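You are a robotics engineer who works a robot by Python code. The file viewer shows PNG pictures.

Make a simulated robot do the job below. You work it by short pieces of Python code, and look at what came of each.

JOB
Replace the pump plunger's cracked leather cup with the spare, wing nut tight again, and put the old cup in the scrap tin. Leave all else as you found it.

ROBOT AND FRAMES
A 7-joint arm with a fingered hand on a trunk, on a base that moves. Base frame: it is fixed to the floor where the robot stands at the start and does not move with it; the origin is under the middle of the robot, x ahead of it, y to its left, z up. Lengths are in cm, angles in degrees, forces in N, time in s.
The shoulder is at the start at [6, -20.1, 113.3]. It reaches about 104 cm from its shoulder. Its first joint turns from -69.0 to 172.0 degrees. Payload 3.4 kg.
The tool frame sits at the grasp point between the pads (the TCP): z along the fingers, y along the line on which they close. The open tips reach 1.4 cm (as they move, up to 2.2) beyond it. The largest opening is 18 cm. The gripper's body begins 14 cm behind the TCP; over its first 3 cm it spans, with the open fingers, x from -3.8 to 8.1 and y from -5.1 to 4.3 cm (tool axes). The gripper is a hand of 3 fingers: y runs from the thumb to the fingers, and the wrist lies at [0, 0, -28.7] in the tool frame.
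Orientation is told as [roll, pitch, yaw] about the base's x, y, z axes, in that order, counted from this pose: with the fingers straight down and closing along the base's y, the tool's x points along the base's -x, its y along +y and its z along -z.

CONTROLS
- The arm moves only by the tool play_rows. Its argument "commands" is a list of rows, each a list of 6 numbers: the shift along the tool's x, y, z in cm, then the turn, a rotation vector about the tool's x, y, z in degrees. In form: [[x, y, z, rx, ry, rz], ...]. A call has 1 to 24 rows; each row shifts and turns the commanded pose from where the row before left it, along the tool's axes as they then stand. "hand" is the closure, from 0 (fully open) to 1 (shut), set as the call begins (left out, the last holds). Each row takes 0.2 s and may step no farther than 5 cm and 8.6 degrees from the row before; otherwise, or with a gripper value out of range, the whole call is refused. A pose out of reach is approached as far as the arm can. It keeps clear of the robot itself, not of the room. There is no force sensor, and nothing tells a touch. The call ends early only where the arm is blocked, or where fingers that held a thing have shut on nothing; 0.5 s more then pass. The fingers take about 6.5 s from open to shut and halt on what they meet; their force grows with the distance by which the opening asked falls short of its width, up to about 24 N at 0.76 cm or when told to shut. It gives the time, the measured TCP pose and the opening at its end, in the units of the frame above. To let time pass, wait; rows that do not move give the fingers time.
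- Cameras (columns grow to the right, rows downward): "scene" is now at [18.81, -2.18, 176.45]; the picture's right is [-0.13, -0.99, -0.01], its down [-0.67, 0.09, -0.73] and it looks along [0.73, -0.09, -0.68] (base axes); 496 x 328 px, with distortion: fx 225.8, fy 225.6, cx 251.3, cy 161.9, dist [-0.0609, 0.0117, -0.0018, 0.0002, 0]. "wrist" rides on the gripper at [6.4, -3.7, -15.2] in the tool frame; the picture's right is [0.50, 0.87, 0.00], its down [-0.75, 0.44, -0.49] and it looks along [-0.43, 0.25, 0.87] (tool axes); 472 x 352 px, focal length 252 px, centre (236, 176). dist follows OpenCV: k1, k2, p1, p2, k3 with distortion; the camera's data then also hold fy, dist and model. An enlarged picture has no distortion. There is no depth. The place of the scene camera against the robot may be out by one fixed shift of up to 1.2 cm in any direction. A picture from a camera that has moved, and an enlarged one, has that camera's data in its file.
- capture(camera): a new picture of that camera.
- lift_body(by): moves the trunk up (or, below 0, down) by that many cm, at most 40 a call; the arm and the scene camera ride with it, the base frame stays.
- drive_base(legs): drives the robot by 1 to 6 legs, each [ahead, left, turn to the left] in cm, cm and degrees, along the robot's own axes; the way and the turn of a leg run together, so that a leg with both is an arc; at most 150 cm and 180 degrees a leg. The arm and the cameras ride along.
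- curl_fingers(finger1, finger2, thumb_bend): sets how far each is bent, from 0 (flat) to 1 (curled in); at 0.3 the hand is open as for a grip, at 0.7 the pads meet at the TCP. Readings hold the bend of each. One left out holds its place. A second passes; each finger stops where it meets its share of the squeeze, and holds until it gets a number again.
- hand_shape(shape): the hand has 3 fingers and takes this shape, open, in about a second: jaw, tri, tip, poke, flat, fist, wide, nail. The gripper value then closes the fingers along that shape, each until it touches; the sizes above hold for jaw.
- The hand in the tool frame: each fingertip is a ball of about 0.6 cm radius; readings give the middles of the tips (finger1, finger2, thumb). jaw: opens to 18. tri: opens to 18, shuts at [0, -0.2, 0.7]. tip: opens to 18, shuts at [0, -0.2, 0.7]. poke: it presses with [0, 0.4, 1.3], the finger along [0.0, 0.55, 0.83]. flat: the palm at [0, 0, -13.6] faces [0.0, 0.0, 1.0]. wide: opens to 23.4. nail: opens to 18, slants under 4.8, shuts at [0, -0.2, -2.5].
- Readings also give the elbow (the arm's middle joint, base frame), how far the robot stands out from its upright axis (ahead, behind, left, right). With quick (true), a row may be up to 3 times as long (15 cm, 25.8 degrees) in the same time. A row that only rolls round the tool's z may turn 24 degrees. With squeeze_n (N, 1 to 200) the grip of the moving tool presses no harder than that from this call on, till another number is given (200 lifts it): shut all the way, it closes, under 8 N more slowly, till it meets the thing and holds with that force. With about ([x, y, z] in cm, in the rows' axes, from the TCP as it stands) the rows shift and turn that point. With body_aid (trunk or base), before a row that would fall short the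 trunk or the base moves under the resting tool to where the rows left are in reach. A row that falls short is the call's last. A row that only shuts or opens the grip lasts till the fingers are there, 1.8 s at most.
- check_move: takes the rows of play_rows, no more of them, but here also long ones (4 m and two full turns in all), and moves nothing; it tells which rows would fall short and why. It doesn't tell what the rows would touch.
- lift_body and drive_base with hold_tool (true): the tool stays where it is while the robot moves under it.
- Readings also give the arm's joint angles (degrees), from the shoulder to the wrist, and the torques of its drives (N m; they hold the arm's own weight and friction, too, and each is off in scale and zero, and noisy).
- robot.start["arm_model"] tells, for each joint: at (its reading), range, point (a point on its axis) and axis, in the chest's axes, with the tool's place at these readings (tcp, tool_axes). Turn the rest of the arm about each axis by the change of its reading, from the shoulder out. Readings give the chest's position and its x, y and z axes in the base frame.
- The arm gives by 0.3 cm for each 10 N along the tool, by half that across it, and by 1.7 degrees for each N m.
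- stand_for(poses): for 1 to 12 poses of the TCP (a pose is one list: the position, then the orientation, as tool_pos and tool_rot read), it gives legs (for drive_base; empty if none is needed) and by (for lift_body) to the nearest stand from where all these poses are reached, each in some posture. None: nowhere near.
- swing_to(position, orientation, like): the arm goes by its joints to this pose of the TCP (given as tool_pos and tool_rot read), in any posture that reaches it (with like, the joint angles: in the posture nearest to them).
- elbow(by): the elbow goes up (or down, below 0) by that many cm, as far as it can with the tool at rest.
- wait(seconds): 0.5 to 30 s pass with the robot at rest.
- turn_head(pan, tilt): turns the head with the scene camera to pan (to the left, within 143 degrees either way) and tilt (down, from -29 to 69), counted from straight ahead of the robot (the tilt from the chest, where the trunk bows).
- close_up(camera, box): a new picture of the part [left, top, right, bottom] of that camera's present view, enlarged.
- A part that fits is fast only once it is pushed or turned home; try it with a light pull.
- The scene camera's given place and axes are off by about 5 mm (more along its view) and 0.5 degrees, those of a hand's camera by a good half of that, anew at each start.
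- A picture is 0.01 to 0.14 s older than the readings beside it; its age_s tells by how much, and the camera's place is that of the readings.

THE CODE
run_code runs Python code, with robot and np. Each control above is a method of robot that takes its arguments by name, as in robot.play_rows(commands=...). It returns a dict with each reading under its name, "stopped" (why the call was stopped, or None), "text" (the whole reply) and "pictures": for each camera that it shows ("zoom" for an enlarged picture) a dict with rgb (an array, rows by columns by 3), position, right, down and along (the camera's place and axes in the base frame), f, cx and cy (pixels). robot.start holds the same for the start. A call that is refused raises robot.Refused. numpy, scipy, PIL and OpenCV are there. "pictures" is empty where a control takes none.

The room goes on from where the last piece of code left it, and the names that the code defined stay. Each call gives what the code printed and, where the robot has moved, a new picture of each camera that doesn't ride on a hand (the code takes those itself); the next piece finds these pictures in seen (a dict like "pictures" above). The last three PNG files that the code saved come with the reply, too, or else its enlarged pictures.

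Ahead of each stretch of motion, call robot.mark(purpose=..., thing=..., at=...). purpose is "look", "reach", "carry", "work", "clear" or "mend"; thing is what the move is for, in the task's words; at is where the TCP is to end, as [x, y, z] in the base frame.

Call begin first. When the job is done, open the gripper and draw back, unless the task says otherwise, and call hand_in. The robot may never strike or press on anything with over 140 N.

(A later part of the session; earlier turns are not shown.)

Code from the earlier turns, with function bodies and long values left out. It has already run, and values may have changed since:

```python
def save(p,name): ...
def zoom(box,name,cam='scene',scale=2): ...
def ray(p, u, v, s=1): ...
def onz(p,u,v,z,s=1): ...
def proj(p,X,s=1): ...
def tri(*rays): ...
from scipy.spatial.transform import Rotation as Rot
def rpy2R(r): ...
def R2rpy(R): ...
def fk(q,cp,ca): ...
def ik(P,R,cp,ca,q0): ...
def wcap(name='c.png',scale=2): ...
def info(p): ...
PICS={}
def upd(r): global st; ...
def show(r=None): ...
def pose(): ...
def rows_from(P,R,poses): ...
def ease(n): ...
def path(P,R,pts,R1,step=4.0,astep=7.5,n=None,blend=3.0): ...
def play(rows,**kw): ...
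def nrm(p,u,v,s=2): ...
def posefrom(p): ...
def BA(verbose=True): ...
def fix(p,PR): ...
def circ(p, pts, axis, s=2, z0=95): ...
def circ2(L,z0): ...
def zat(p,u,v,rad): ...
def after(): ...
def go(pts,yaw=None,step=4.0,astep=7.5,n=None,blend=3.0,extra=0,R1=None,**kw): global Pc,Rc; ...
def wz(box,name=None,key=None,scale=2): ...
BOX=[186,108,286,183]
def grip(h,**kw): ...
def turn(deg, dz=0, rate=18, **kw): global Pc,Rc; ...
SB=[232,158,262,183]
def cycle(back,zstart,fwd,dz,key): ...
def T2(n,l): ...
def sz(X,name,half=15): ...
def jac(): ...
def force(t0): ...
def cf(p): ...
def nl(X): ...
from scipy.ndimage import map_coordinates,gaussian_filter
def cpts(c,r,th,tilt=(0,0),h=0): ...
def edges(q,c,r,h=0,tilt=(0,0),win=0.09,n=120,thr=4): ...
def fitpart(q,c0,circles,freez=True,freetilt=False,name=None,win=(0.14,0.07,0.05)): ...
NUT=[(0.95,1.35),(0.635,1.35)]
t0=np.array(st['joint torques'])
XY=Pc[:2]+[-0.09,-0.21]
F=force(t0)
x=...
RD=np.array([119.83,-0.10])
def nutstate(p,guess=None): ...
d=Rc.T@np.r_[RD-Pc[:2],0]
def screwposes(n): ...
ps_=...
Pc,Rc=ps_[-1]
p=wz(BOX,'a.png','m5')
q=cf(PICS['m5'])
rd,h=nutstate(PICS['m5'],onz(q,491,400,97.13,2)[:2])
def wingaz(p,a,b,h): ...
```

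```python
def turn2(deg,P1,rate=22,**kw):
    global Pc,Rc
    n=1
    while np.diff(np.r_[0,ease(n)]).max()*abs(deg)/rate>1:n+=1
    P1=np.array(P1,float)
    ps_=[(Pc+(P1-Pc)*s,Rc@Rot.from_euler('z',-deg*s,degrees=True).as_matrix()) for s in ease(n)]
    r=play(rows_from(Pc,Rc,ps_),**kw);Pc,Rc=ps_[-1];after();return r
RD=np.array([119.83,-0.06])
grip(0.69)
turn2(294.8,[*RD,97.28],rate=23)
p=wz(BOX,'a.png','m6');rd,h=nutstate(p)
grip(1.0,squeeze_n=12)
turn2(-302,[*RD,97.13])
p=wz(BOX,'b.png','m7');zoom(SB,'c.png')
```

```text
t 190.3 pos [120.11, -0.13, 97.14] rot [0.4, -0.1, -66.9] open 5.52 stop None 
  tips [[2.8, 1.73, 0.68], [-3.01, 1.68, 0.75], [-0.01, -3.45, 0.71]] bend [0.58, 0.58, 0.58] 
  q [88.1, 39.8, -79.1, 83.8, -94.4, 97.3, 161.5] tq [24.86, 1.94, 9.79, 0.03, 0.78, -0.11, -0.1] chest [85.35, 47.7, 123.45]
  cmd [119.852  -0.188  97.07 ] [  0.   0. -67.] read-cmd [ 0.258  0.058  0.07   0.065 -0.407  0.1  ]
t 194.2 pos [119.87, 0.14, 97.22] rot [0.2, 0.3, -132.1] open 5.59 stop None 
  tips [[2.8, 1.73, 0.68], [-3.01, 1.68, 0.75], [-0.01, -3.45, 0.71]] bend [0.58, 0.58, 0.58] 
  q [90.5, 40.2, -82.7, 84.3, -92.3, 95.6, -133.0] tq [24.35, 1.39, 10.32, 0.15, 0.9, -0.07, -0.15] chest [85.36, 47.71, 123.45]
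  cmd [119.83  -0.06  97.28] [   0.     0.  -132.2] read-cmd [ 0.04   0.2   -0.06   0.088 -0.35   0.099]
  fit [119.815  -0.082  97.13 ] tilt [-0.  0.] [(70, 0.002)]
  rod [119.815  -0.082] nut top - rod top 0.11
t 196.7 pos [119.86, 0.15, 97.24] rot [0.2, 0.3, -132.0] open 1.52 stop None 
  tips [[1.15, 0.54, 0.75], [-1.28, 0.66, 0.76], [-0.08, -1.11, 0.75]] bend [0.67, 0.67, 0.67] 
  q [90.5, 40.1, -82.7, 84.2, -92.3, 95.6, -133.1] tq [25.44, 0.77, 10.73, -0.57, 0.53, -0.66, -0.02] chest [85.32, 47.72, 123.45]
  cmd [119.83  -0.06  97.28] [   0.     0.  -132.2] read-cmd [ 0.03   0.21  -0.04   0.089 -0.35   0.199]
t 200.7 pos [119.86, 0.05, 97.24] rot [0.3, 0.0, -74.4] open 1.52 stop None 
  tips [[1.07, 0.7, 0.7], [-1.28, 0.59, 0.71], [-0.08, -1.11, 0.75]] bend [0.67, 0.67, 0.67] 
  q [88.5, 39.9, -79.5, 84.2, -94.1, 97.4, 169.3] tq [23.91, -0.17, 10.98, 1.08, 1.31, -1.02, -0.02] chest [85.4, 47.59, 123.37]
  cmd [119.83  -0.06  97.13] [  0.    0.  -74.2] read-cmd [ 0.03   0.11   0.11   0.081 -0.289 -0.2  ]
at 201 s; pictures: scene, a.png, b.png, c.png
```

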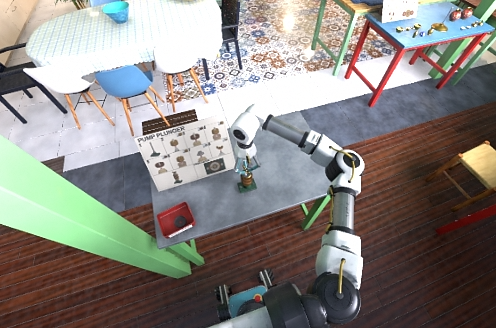

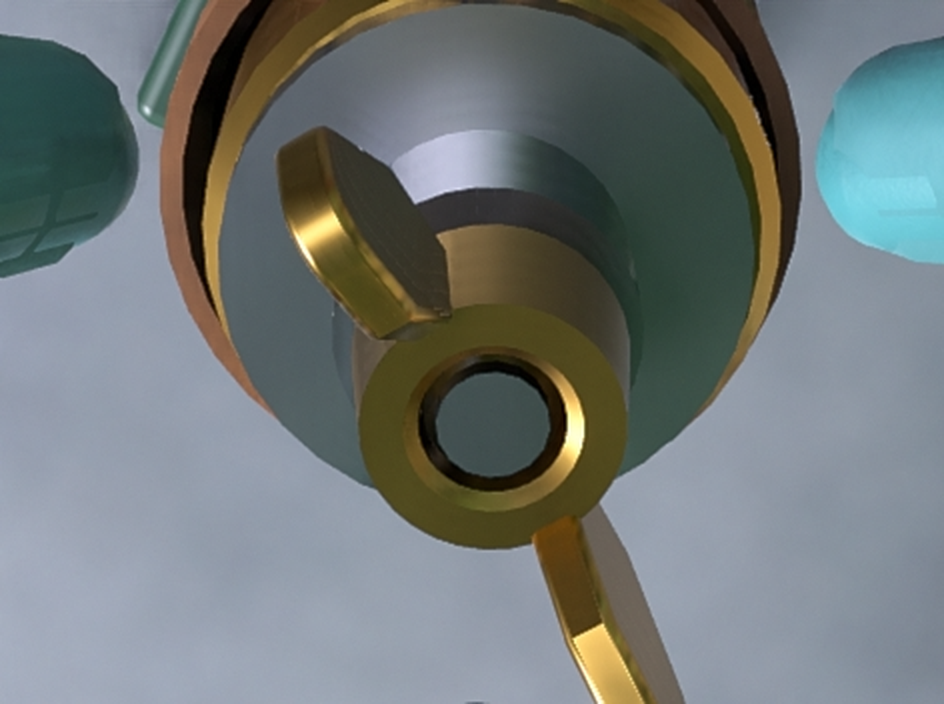

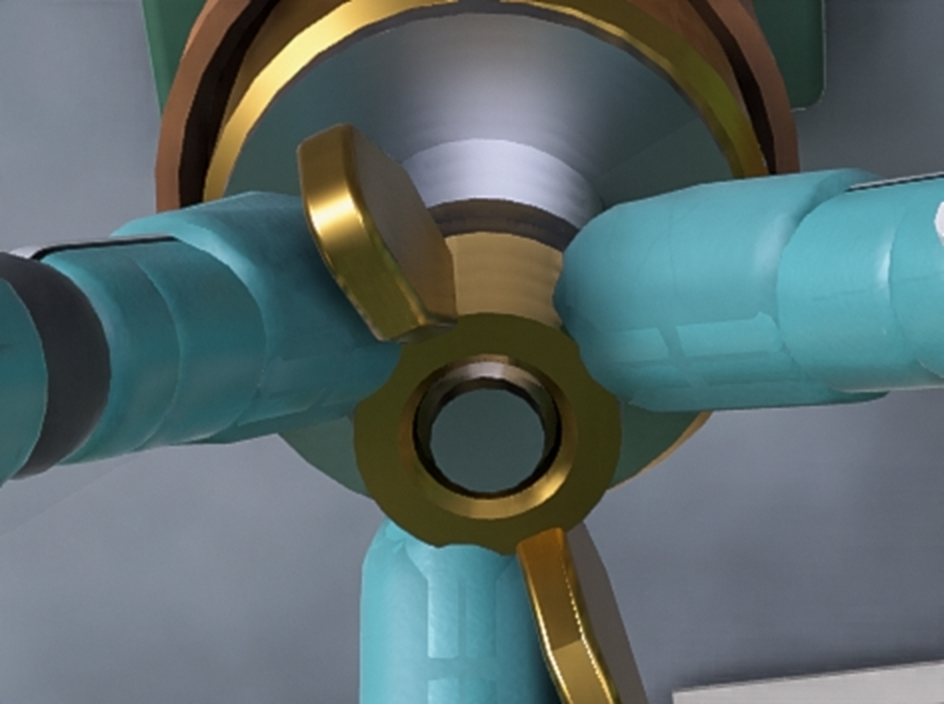

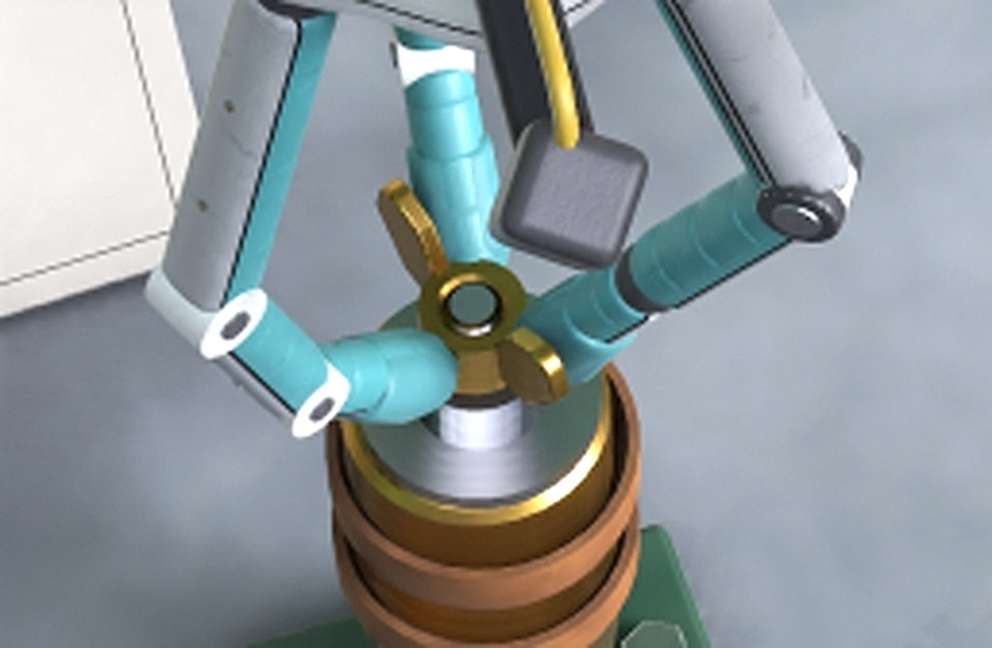

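```python
YU=-74.2
def stroke(prev,rodpx,a,b,key,sq=12,end=-73,dz=-0.14):
    global YU
    p=PICS[prev];rd,h=nutstate(p,onz(cf(p),*rodpx,97.13,2)[:2]);az=wingaz(p,a,b,h)
    y0=203+(az-203)%60;print('az',az,'start yaw',y0)
    z=96.82+h+0.39
    grip(0.69)
    turn2(y0-YU,[*RD,z],rate=23);YU=y0
    p=wz(BOX,'a.png',key+'a');nutstate(p)
    grip(1.0,squeeze_n=sq)
    if end is not None:
        turn2(end-YU,[*RD,z+dz]);YU=end
    wz(BOX,'b.png',key+'b');zoom(SB,'c.png')
RD=np.array([119.85,-0.06])
stroke('m7',(487,441),(428,329),(540,533),'d3')
```

```text
fit [119.974  -0.078  97.13 ] tilt [-0. -0.] [(99, 0.001)]
  rod [119.974  -0.078] nut top - rod top -0.05
az 162.65330408357704 start yaw 222.65330408357704
t 202.1 pos [119.91, 0.27, 97.2] rot [0.5, 0.2, -74.2] open 5.78 stop None 
  tips [[2.9, 1.73, 0.66], [-3.03, 1.72, 0.72], [0.02, -3.44, 0.71]] bend [0.58, 0.57, 0.57] 
  q [88.4, 39.9, -79.4, 84.2, -94.0, 97.2, 169.0] tq [24.08, 1.82, 10.01, 0.23, 0.87, -0.06, -0.15] chest [85.39, 47.62, 123.41]
  cmd [119.83  -0.06  97.13] [  0.    0.  -74.2] read-cmd [ 0.08   0.33   0.07   0.329 -0.427 -0.001]
t 205.8 pos [119.94, 0.12, 97.16] rot [-0.1, 0.2, -137.6] open 5.71 stop None 
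  tips [[2.9, 1.73, 0.66], [-3.03, 1.72, 0.72], [-0.04, -3.37, 0.63]] bend [0.58, 0.57, 0.57] 
  q [90.4, 39.9, -82.8, 83.9, -92.3, 95.6, -127.7] tq [24.07, 1.23, 10.69, 0.18, 0.91, -0.14, -0.17] chest [85.46, 47.62, 123.56]
  cmd [119.85  -0.06  97.16] [   0.       0.    -137.347] read-cmd [ 0.09   0.18  -0.     0.209 -0.08  -0.253]
  fit [119.788  -0.095  97.13 ] tilt [-0.  0.] [(65, 0.004)]
  rod [119.788  -0.095] nut top - rod top 0.1
t 208.5 pos [119.93, 0.08, 97.17] rot [-0.1, 0.2, -137.6] open 1.66 stop None 
  tips [[1.21, 0.64, 0.79], [-1.28, 0.7, 0.7], [-0.05, -1.24, 0.55]] bend [0.67, 0.66, 0.67] 
  q [90.4, 39.9, -82.8, 83.8, -92.2, 95.6, -127.7] tq [25.31, 1.88, 10.5, -0.25, 0.66, 0.0, -0.09] chest [85.48, 47.62, 123.56]
  cmd [119.85  -0.06  97.16] [   0.       0.    -137.347] read-cmd [ 0.08   0.14   0.01   0.209 -0.08  -0.253]
t 212.5 pos [119.8, -0.04, 97.0] rot [0.0, -0.1, -73.3] open 1.71 stop None 
  tips [[1.19, 0.62, 0.67], [-1.18, 0.74, 0.7], [0.04, -1.07, 0.58]] bend [0.67, 0.67, 0.67] 
  q [88.5, 39.8, -79.8, 84.1, -94.3, 97.4, 168.2] tq [24.07, -0.11, 10.71, 0.76, 1.33, -0.71, -0.06] chest [85.2, 47.58, 123.43]
  cmd [119.85  -0.06  97.02] [  0.   0. -73.] read-cmd [-0.05   0.02  -0.02  -0.096 -0.029 -0.3  ]
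at 213 s; pictures: scene, a.png, b.png, c.png
```

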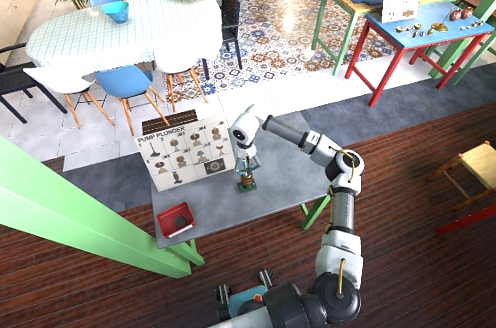

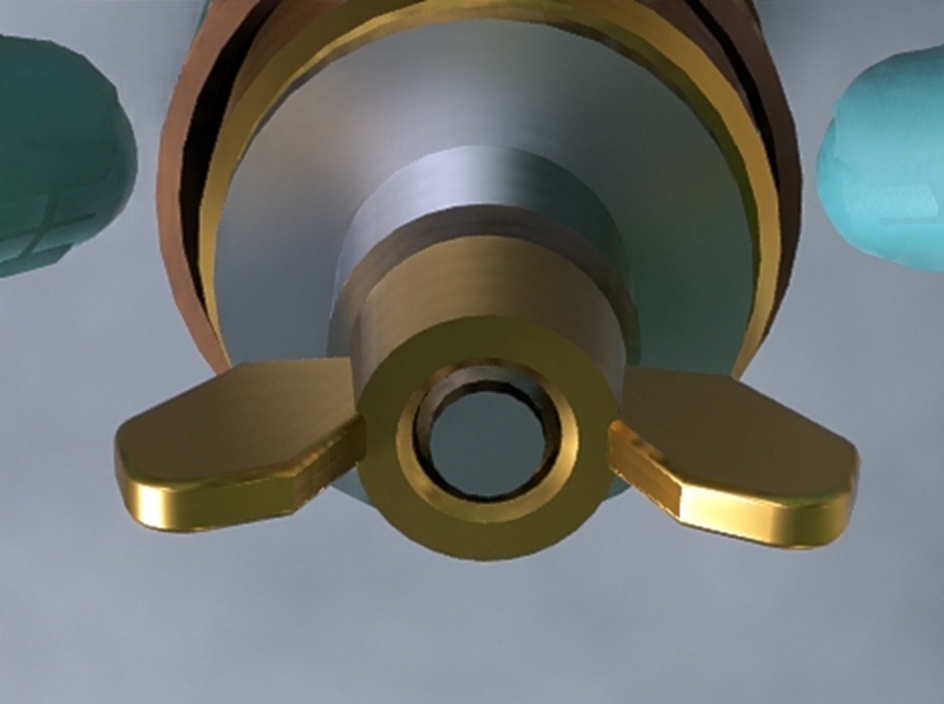

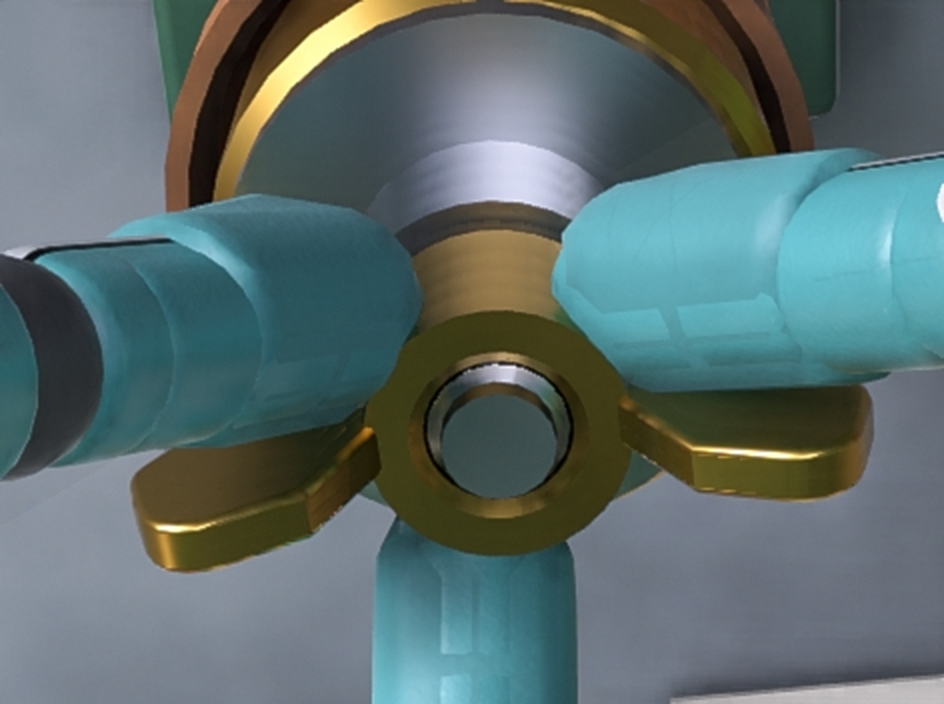

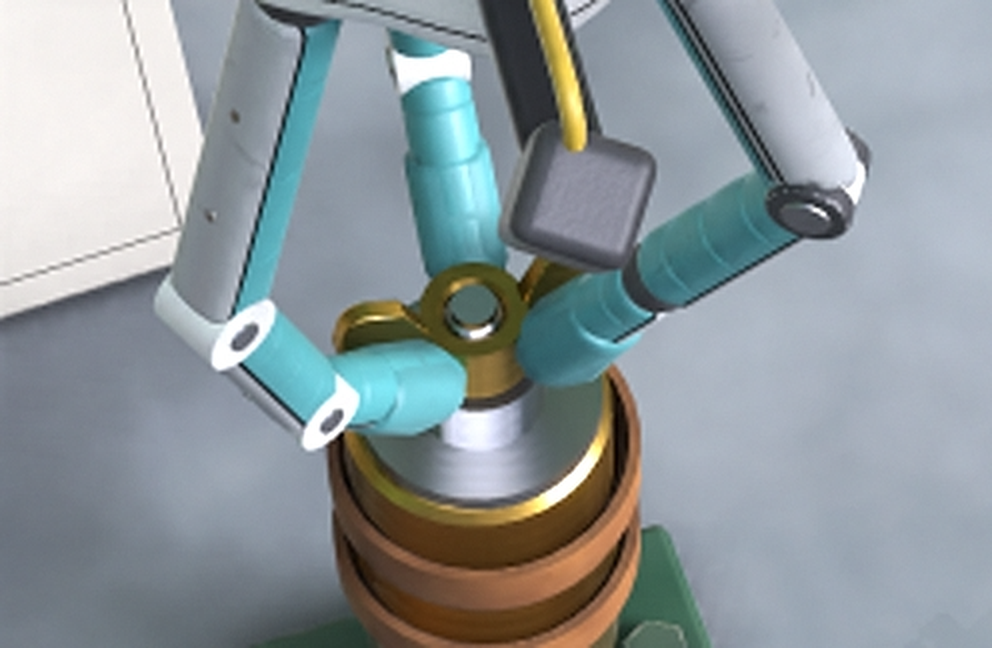

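```python
for k,uv in (('m6',(494,424)),('d3a',(488,443))): nutstate(PICS[k],onz(cf(PICS[k]),*uv,97.13,2)[:2])
RD=np.array([119.91,-0.11])
stroke('d3b',(498,446),(377,446),(621,416),'d4')
```

```text
fit [119.941  -0.147  97.13 ] tilt [-0.  0.] [(120, 0.003)]
  rod [119.941  -0.147] nut top - rod top 0.08
  fit [119.886  -0.236  97.13 ] tilt [-0.  0.] [(114, 0.006)]
  rod [119.886  -0.236] nut top - rod top -0.05
  fit [120.043  -0.014  97.13 ] tilt [-0. -0.] [(113, 0.003)]
  rod [120.043  -0.014] nut top - rod top -0.17
az 54.75595115541623 start yaw 234.75595115541623
t 214.0 pos [119.8, 0.1, 96.99] rot [-0.1, 0.0, -73.1] open 5.62 stop None 
  tips [[2.85, 1.67, 0.73], [-2.94, 1.66, 0.79], [0.08, -3.4, 0.72]] bend [0.58, 0.58, 0.58] 
  q [88.5, 39.7, -79.8, 84.1, -94.2, 97.3, 168.0] tq [23.99, 1.84, 10.03, 0.0, 0.77, -0.1, -0.16] chest [85.45, 47.65, 123.48]
  cmd [119.85  -0.06  97.02] [  0.   0. -73.] read-cmd [-0.05   0.16  -0.03  -0.029  0.096 -0.1  ]
t 217.8 pos [119.99, 0.09, 97.11] rot [0.1, 0.3, -125.3] open 5.57 stop None 
  tips [[2.85, 1.67, 0.73], [-2.94, 1.66, 0.79], [0.08, -3.4, 0.72]] bend [0.58, 0.58, 0.58] 
  q [90.4, 40.0, -83.0, 83.8, -92.2, 95.3, -139.9] tq [24.97, 0.78, 10.26, -0.29, 0.83, -0.01, -0.17] chest [85.52, 47.78, 123.54]
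  cmd [119.91  -0.11  97.04] [   0.       0.    -125.244] read-cmd [ 0.08   0.2    0.07   0.187 -0.255 -0.056]
  fit [119.939  -0.113  97.13 ] tilt [-0. -0.] [(80, 0.001)]
  rod [119.939  -0.113] nut top - rod top 0.02
t 220.8 pos [119.94, 0.15, 97.0] rot [0.0, 0.2, -125.4] open 1.49 stop None 
  tips [[0.98, 0.68, 0.71], [-1.34, 0.83, 0.75], [-0.02, -1.22, 0.5]] bend [0.68, 0.66, 0.67] 
  q [90.3, 40.0, -83.0, 83.9, -92.2, 95.2, -139.8] tq [24.6, 2.66, 10.06, -0.38, 0.33, 0.41, -0.19] chest [85.57, 47.83, 123.54]
  cmd [119.91  -0.11  97.04] [   0.       0.    -125.244] read-cmd [ 0.03   0.26  -0.04   0.163 -0.116 -0.156]
t 225.0 pos [119.9, 0.16, 96.87] rot [0.1, 0.1, -73.3] open 1.48 stop None 
  tips [[0.91, 0.66, 0.64], [-1.34, 0.71, 0.71], [0.0, -1.36, 0.66]] bend [0.68, 0.66, 0.67] 
  q [87.7, 39.8, -78.8, 84.0, -94.6, 97.6, 168.0] tq [24.98, 3.32, 8.96, -0.58, -0.27, 0.01, -0.05] chest [85.58, 47.82, 123.36]
  cmd [119.91  -0.11  96.9 ] [  0.   0. -73.] read-cmd [-0.01   0.27  -0.03   0.125 -0.067 -0.3  ]
at 225 s; pictures: scene, a.png, b.png, c.png
```

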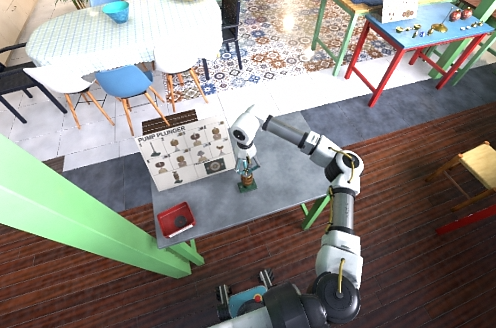

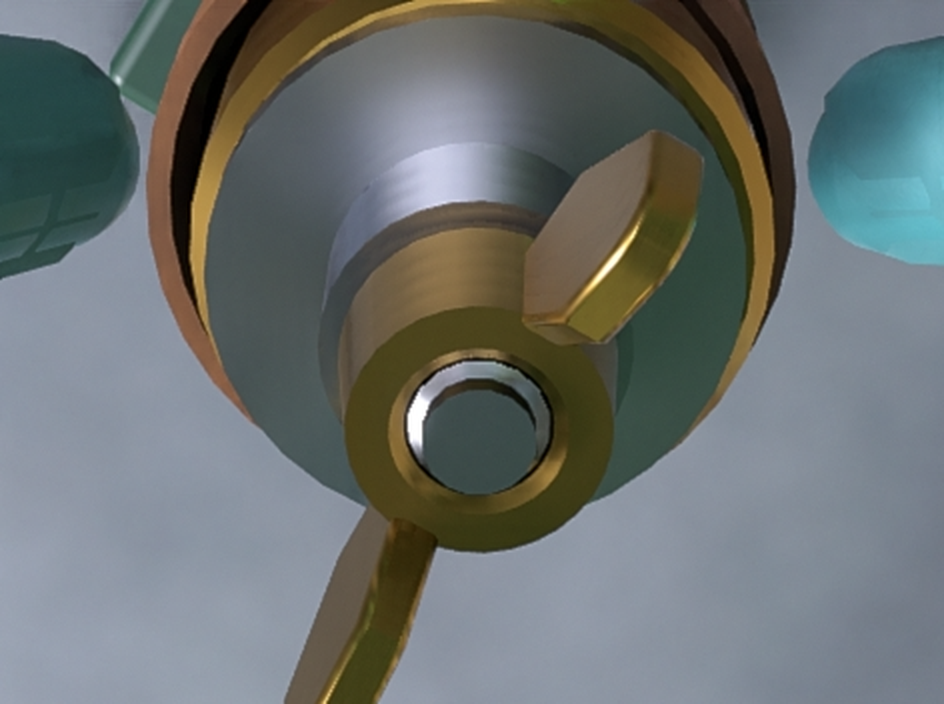

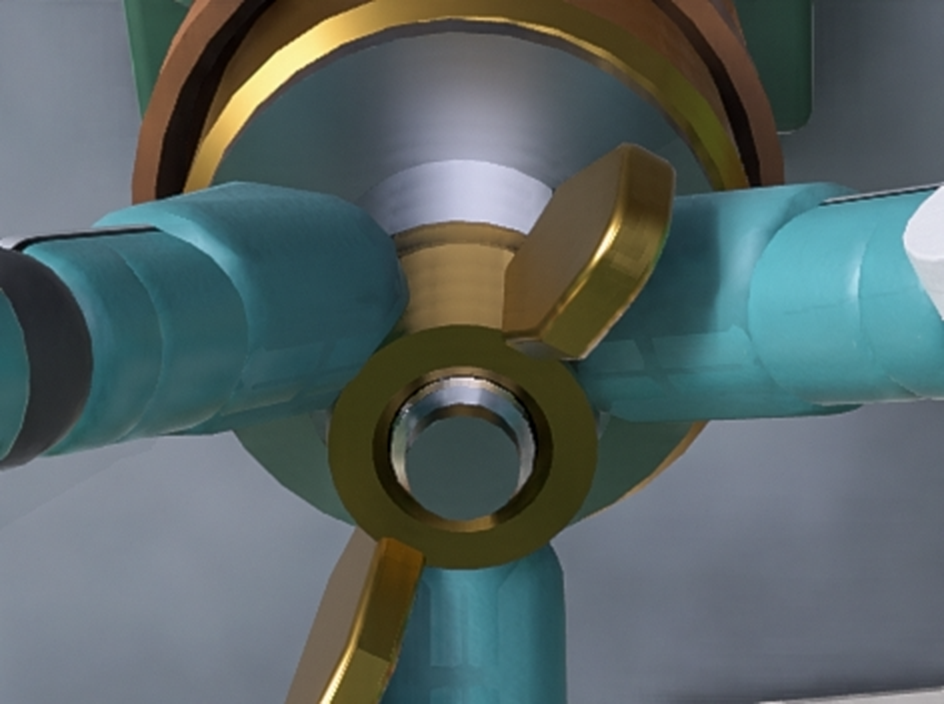

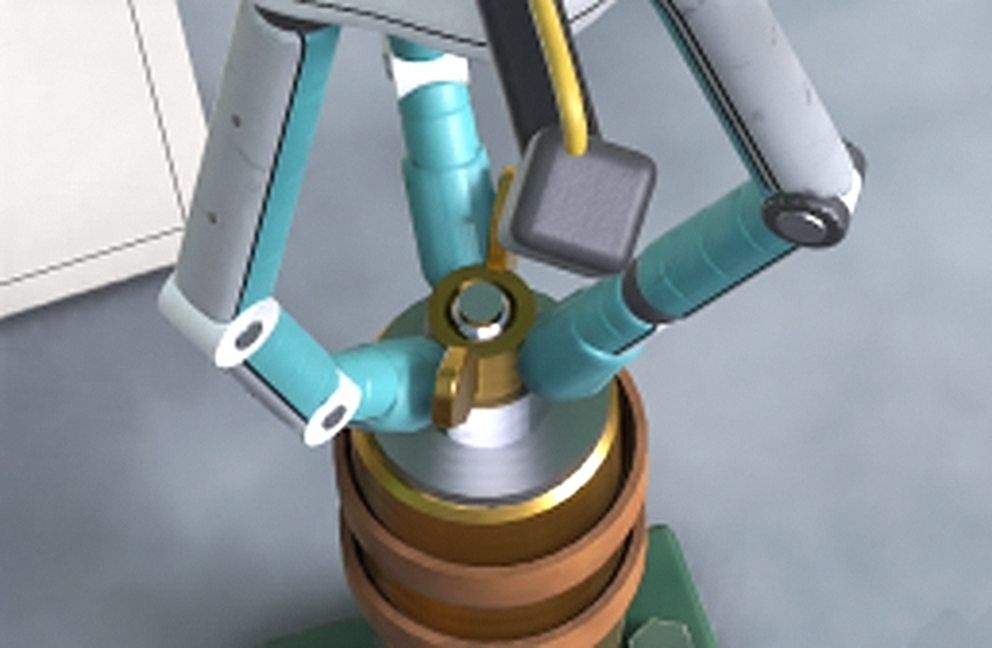

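```python
RD=np.array([119.92,-0.14])
stroke('d4b',(462,469),(530,347),(402,547),'d5',sq=24,end=10,dz=-0.09)
```

```text
fit [120.014  -0.324  97.13 ] tilt [-0. -0.] [(111, 0.005)]
  rod [120.014  -0.324] nut top - rod top -0.3
az 106.82268941713096 start yaw 226.82268941713096
t 226.4 pos [119.94, 0.1, 96.65] rot [0.3, -0.1, -73.1] open 5.67 stop None 
  tips [[3.08, 1.76, 0.7], [-3.02, 1.74, 0.68], [0.0, -3.43, 0.68]] bend [0.57, 0.57, 0.57] 
  q [87.8, 39.8, -78.9, 84.2, -94.7, 97.5, 167.9] tq [25.19, 0.73, 10.37, 0.37, 0.85, -0.05, -0.07] chest [85.48, 47.66, 123.4]
  cmd [119.91  -0.11  96.9 ] [  0.   0. -73.] read-cmd [ 0.03   0.21  -0.25  -0.008 -0.316 -0.1  ]
t 230.2 pos [120.06, 0.09, 96.83] rot [0.2, 0.3, -132.9] open 5.66 stop None 
  tips [[3.08, 1.76, 0.7], [-3.02, 1.74, 0.68], [0.0, -3.43, 0.68]] bend [0.57, 0.58, 0.57] 
  q [90.4, 40.0, -83.1, 83.9, -92.4, 95.2, -132.2] tq [23.83, 1.06, 10.36, 0.3, 0.84, -0.13, -0.18] chest [85.34, 47.67, 123.5]
  cmd [119.92  -0.14  96.91] [   0.       0.    -133.177] read-cmd [ 0.14   0.23  -0.08   0.083 -0.351  0.277]
  fit [119.936  -0.156  97.13 ] tilt [-0.  0.] [(85, 0.003)]
  rod [119.936  -0.156] nut top - rod top -0.11
t 232.6 pos [119.79, 0.23, 96.82] rot [0.1, 0.2, -133.0] open 1.49 stop None 
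  tips [[1.18, 0.52, 0.62], [-1.18, 0.71, 0.75], [-0.02, -0.96, 0.57]] bend [0.67, 0.67, 0.67] 
  q [90.3, 40.0, -83.2, 84.0, -92.4, 95.2, -132.1] tq [26.16, 0.65, 11.08, -0.61, 0.37, -1.11, -0.08] chest [85.29, 47.72, 123.47]
  cmd [119.92  -0.14  96.91] [   0.       0.    -133.177] read-cmd [-0.13   0.37  -0.09   0.078 -0.21   0.177]
t 235.8 pos [119.86, -0.12, 96.7] rot [-0.1, -0.2, 10.1] open 1.49 stop None 
  tips [[1.03, 0.56, 0.53], [-1.27, 0.63, 0.68], [-0.06, -1.05, 0.55]] bend [0.68, 0.67, 0.67] 
  q [88.8, 40.0, -80.5, 84.0, -94.0, 96.6, 84.6] tq [24.09, -0.77, 10.66, 1.6, 1.8, -0.16, -0.02] chest [85.36, 47.48, 123.37]
  cmd [119.92  -0.14  96.82] [ 0.  0. 10.] read-cmd [-0.06   0.02  -0.12  -0.064 -0.214  0.1  ]
at 236 s; pictures: scene, a.png, b.png, c.png
```

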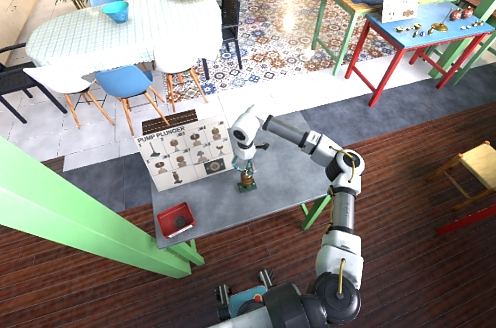

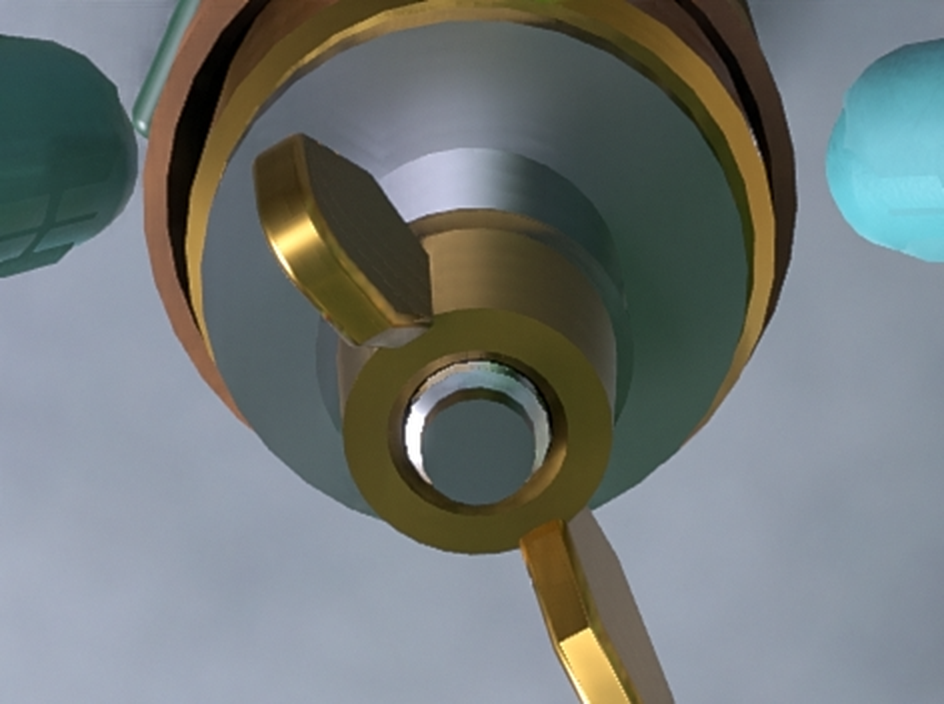

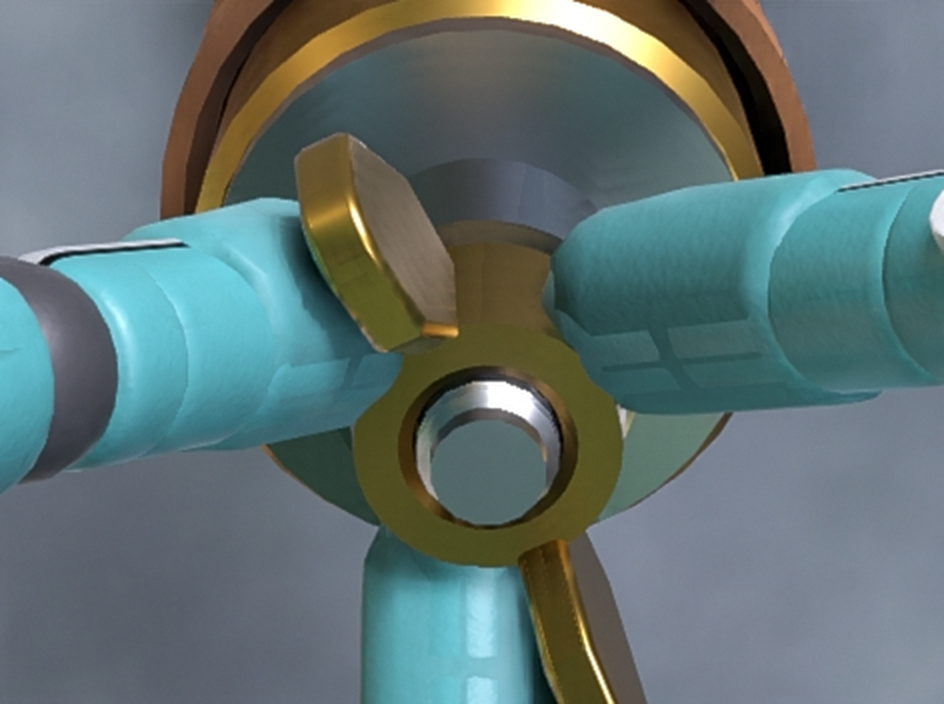

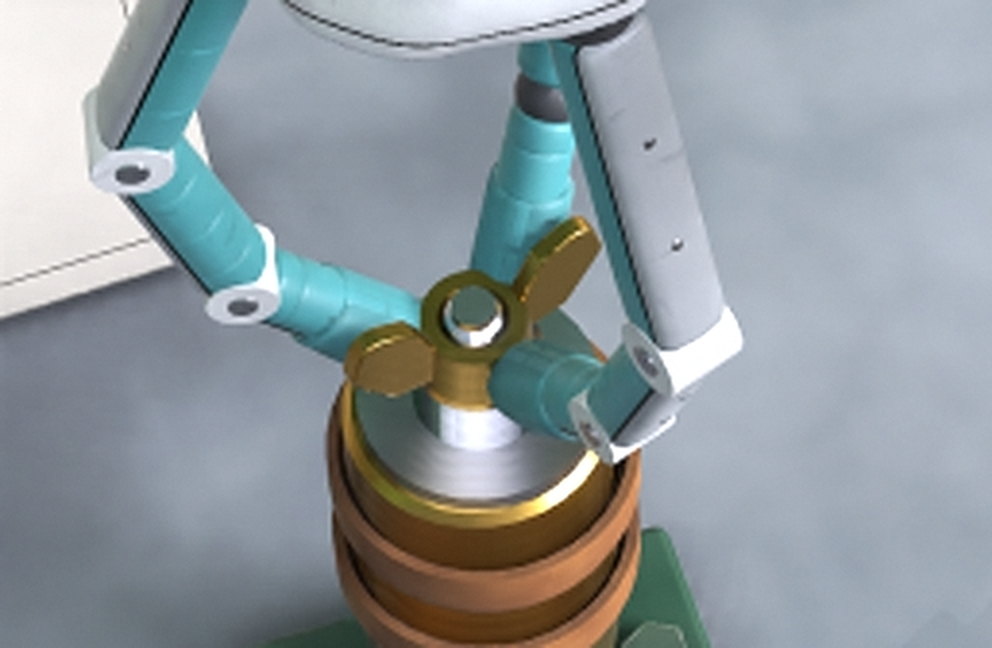

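```python
print(wingaz(PICS['d5b'],(430,342),(544,546),-.39))
turn2(-30,Pc,rate=6);YU-=30
p=wz(BOX,'a.png','e1');zoom(SB,'b.png')
```

```text
67.22066875323742
t 237.9 pos [119.82, -0.14, 96.81] rot [-0.2, -0.1, -20.0] open 1.48 stop None 
  tips [[1.21, 0.43, 0.63], [-1.21, 0.72, 0.67], [-0.06, -1.05, 0.55]] bend [0.68, 0.67, 0.67] 
  q [89.3, 39.9, -81.3, 84.1, -93.7, 96.3, 114.9] tq [23.8, -0.61, 10.41, 1.75, 1.97, -0.57, 0.0] chest [85.32, 47.46, 123.37]
  cmd [119.92  -0.14  96.82] [  0.   0. -20.] read-cmd [-0.1    0.    -0.01  -0.222 -0.026 -0.   ]
at 238 s; pictures: scene, a.png, b.png
```

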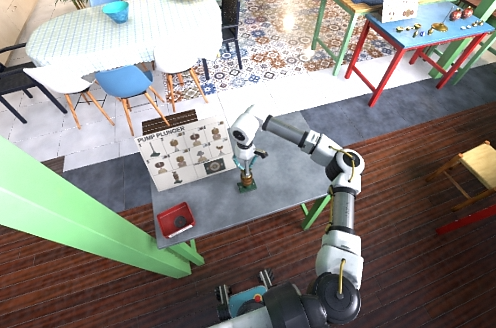

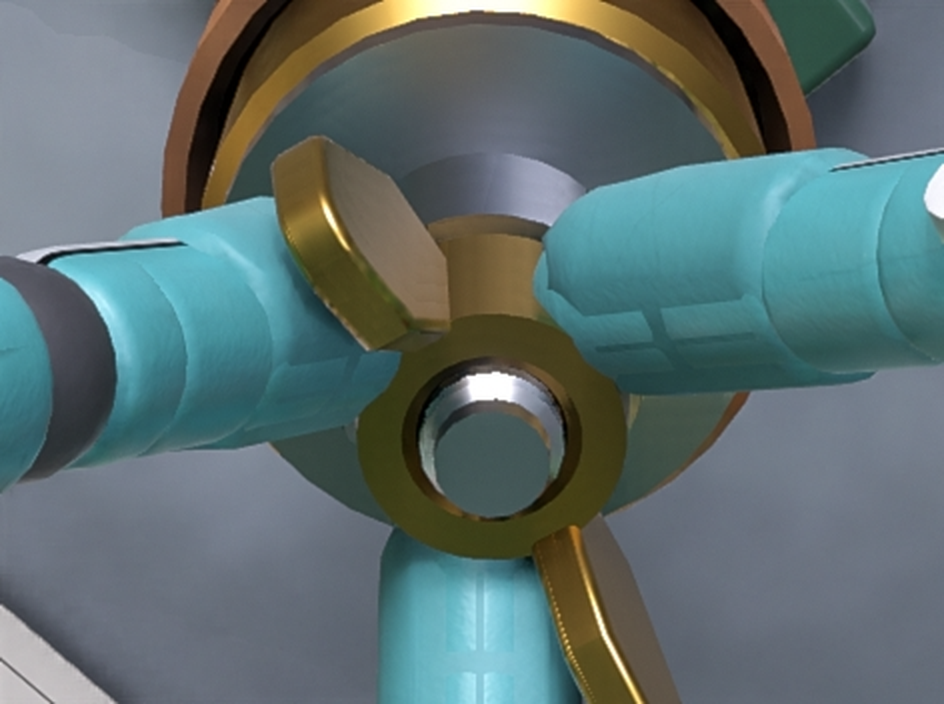

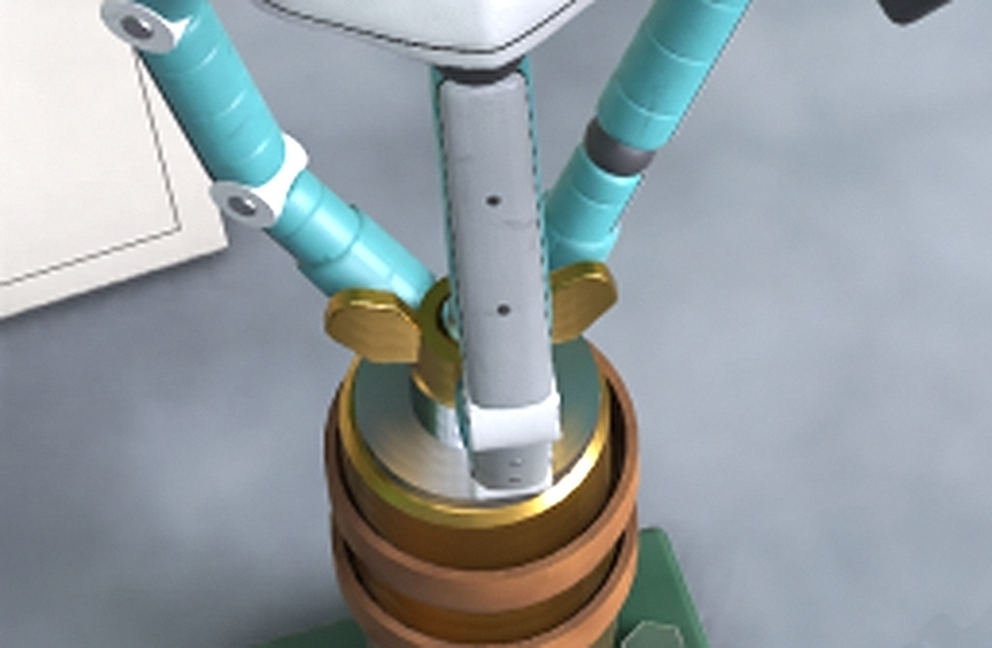

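```python
print(wingaz(PICS['e1'],(424,341),(556,534),-.39))
turn2(-18,Pc,rate=5);YU-=18
p=wz(BOX,'a.png','e2');zoom(SB,'b.png')
```

```text
42.21502023821634
t 239.5 pos [119.82, -0.14, 96.81] rot [0.0, -0.3, -37.7] open 1.48 stop None 
  tips [[1.23, 0.52, 0.67], [-1.12, 0.83, 0.59], [-0.06, -1.05, 0.55]] bend [0.67, 0.67, 0.67] 
  q [89.0, 39.9, -80.8, 84.2, -94.0, 96.5, 132.6] tq [23.88, -0.69, 10.55, 1.55, 1.92, -0.28, 0.09] chest [85.36, 47.47, 123.37]
  cmd [119.92  -0.14  96.82] [  0.   0. -38.] read-cmd [-0.1    0.    -0.01  -0.184 -0.237  0.3  ]
at 240 s; pictures: scene, a.png, b.png
```

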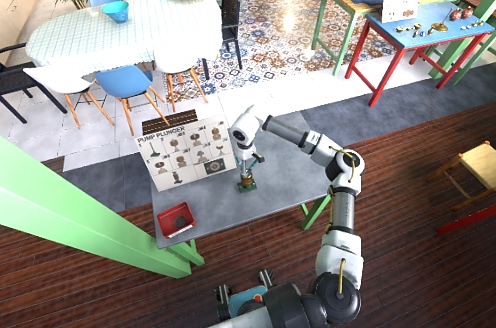

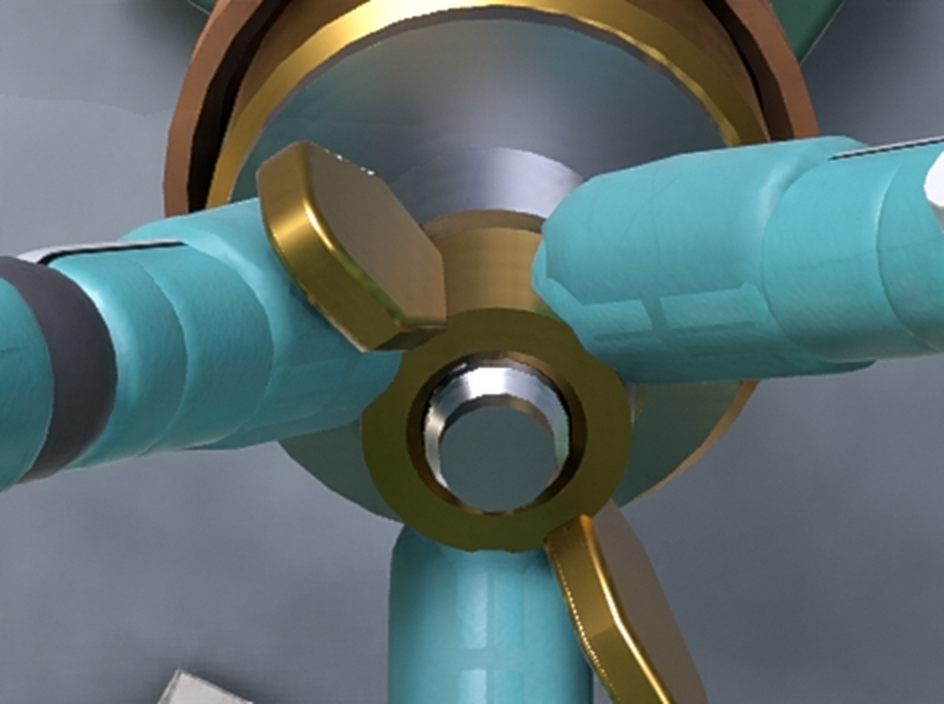

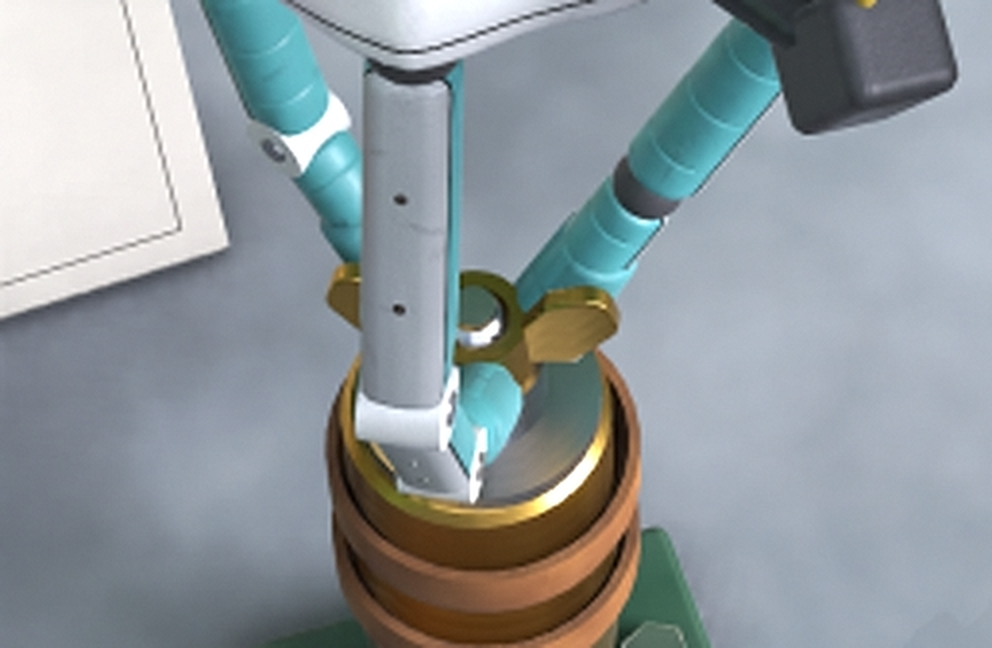

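```python
p=PICS['e2'];print(wingaz(p,(421,339),(567,524),-.39));nutstate(p,onz(cf(p),497,459,97.13,2)[:2])
turn2(-15,Pc,rate=5);YU-=15
p=wz(BOX,'a.png','e3');zoom(SB,'b.png')
```

```text
28.05957704030797
  fit [120.053  -0.006  97.13 ] tilt [-0. -0.] [(103, 0.007)]
  rod [120.053  -0.006] nut top - rod top -0.42
t 240.9 pos [119.83, -0.1, 96.81] rot [0.0, -0.2, -52.4] open 1.45 stop None 
  tips [[1.23, 0.52, 0.67], [-1.06, 0.77, 0.57], [0.05, -1.11, 0.68]] bend [0.67, 0.67, 0.67] 
  q [88.7, 39.8, -80.4, 84.0, -94.2, 96.8, 147.3] tq [24.4, -1.44, 11.38, 0.46, 1.5, -0.83, 0.17] chest [85.31, 47.5, 123.37]
  cmd [119.92  -0.14  96.82] [  0.   0. -53.] read-cmd [-0.09   0.04  -0.01  -0.159 -0.121  0.6  ]
at 241 s; pictures: scene, a.png, b.png
```

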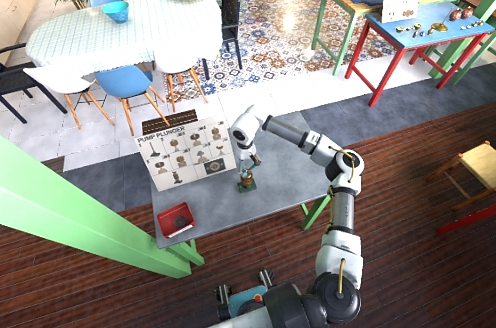

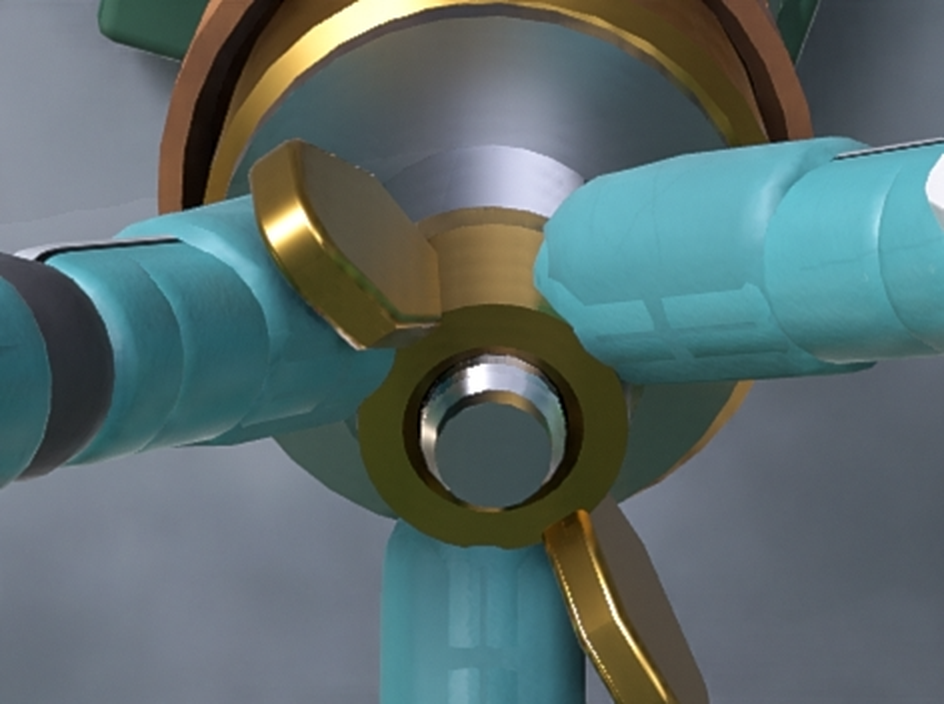

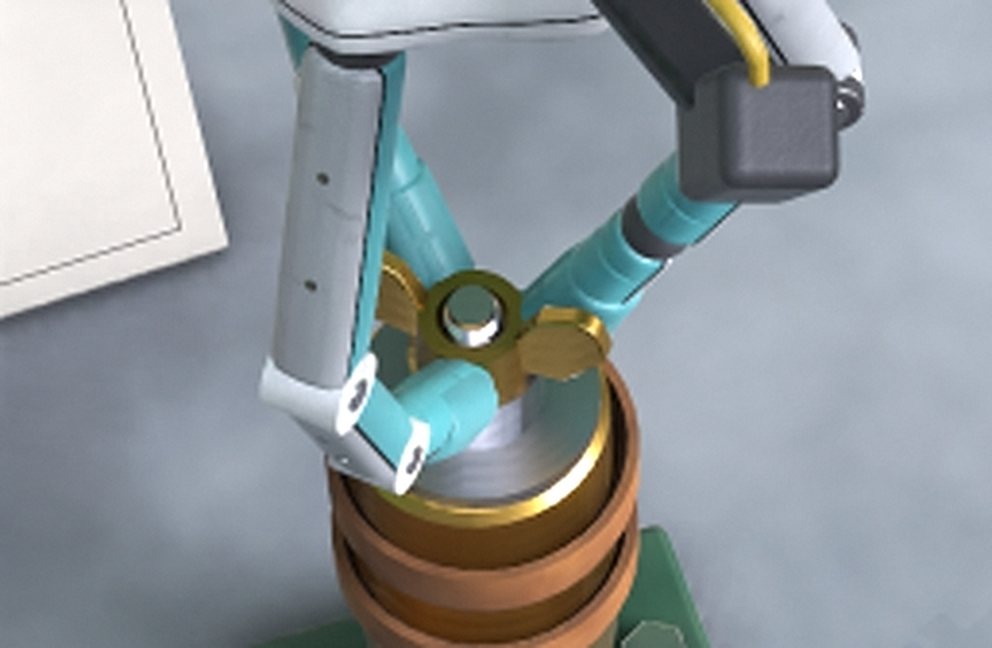

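```python
print(wingaz(PICS['e3'],(417,336),(565,521),-.39))
turn2(-18,Pc,rate=5);YU-=18
p=wz(BOX,'a.png','e4');zoom(SB,'b.png')
```

```text
13.423785311817767
t 242.7 pos [119.5, -0.01, 96.72] rot [0.0, 0.0, -70.5] open 1.21 stop None 
  tips [[1.1, 0.69, 0.63], [-0.62, -0.99, 0.15], [0.02, -0.84, 0.66]] bend [0.67, 0.72, 0.68] 
  q [88.2, 39.9, -79.8, 84.1, -94.3, 97.3, 165.3] tq [25.49, -2.0, 11.86, 0.49, 1.37, -2.04, 0.25] chest [85.31, 47.5, 123.36]
  cmd [119.92  -0.14  96.82] [  0.   0. -71.] read-cmd [-0.42  0.13 -0.1   0.   -0.    0.5 ]
at 243 s; pictures: scene, a.png, b.png
```

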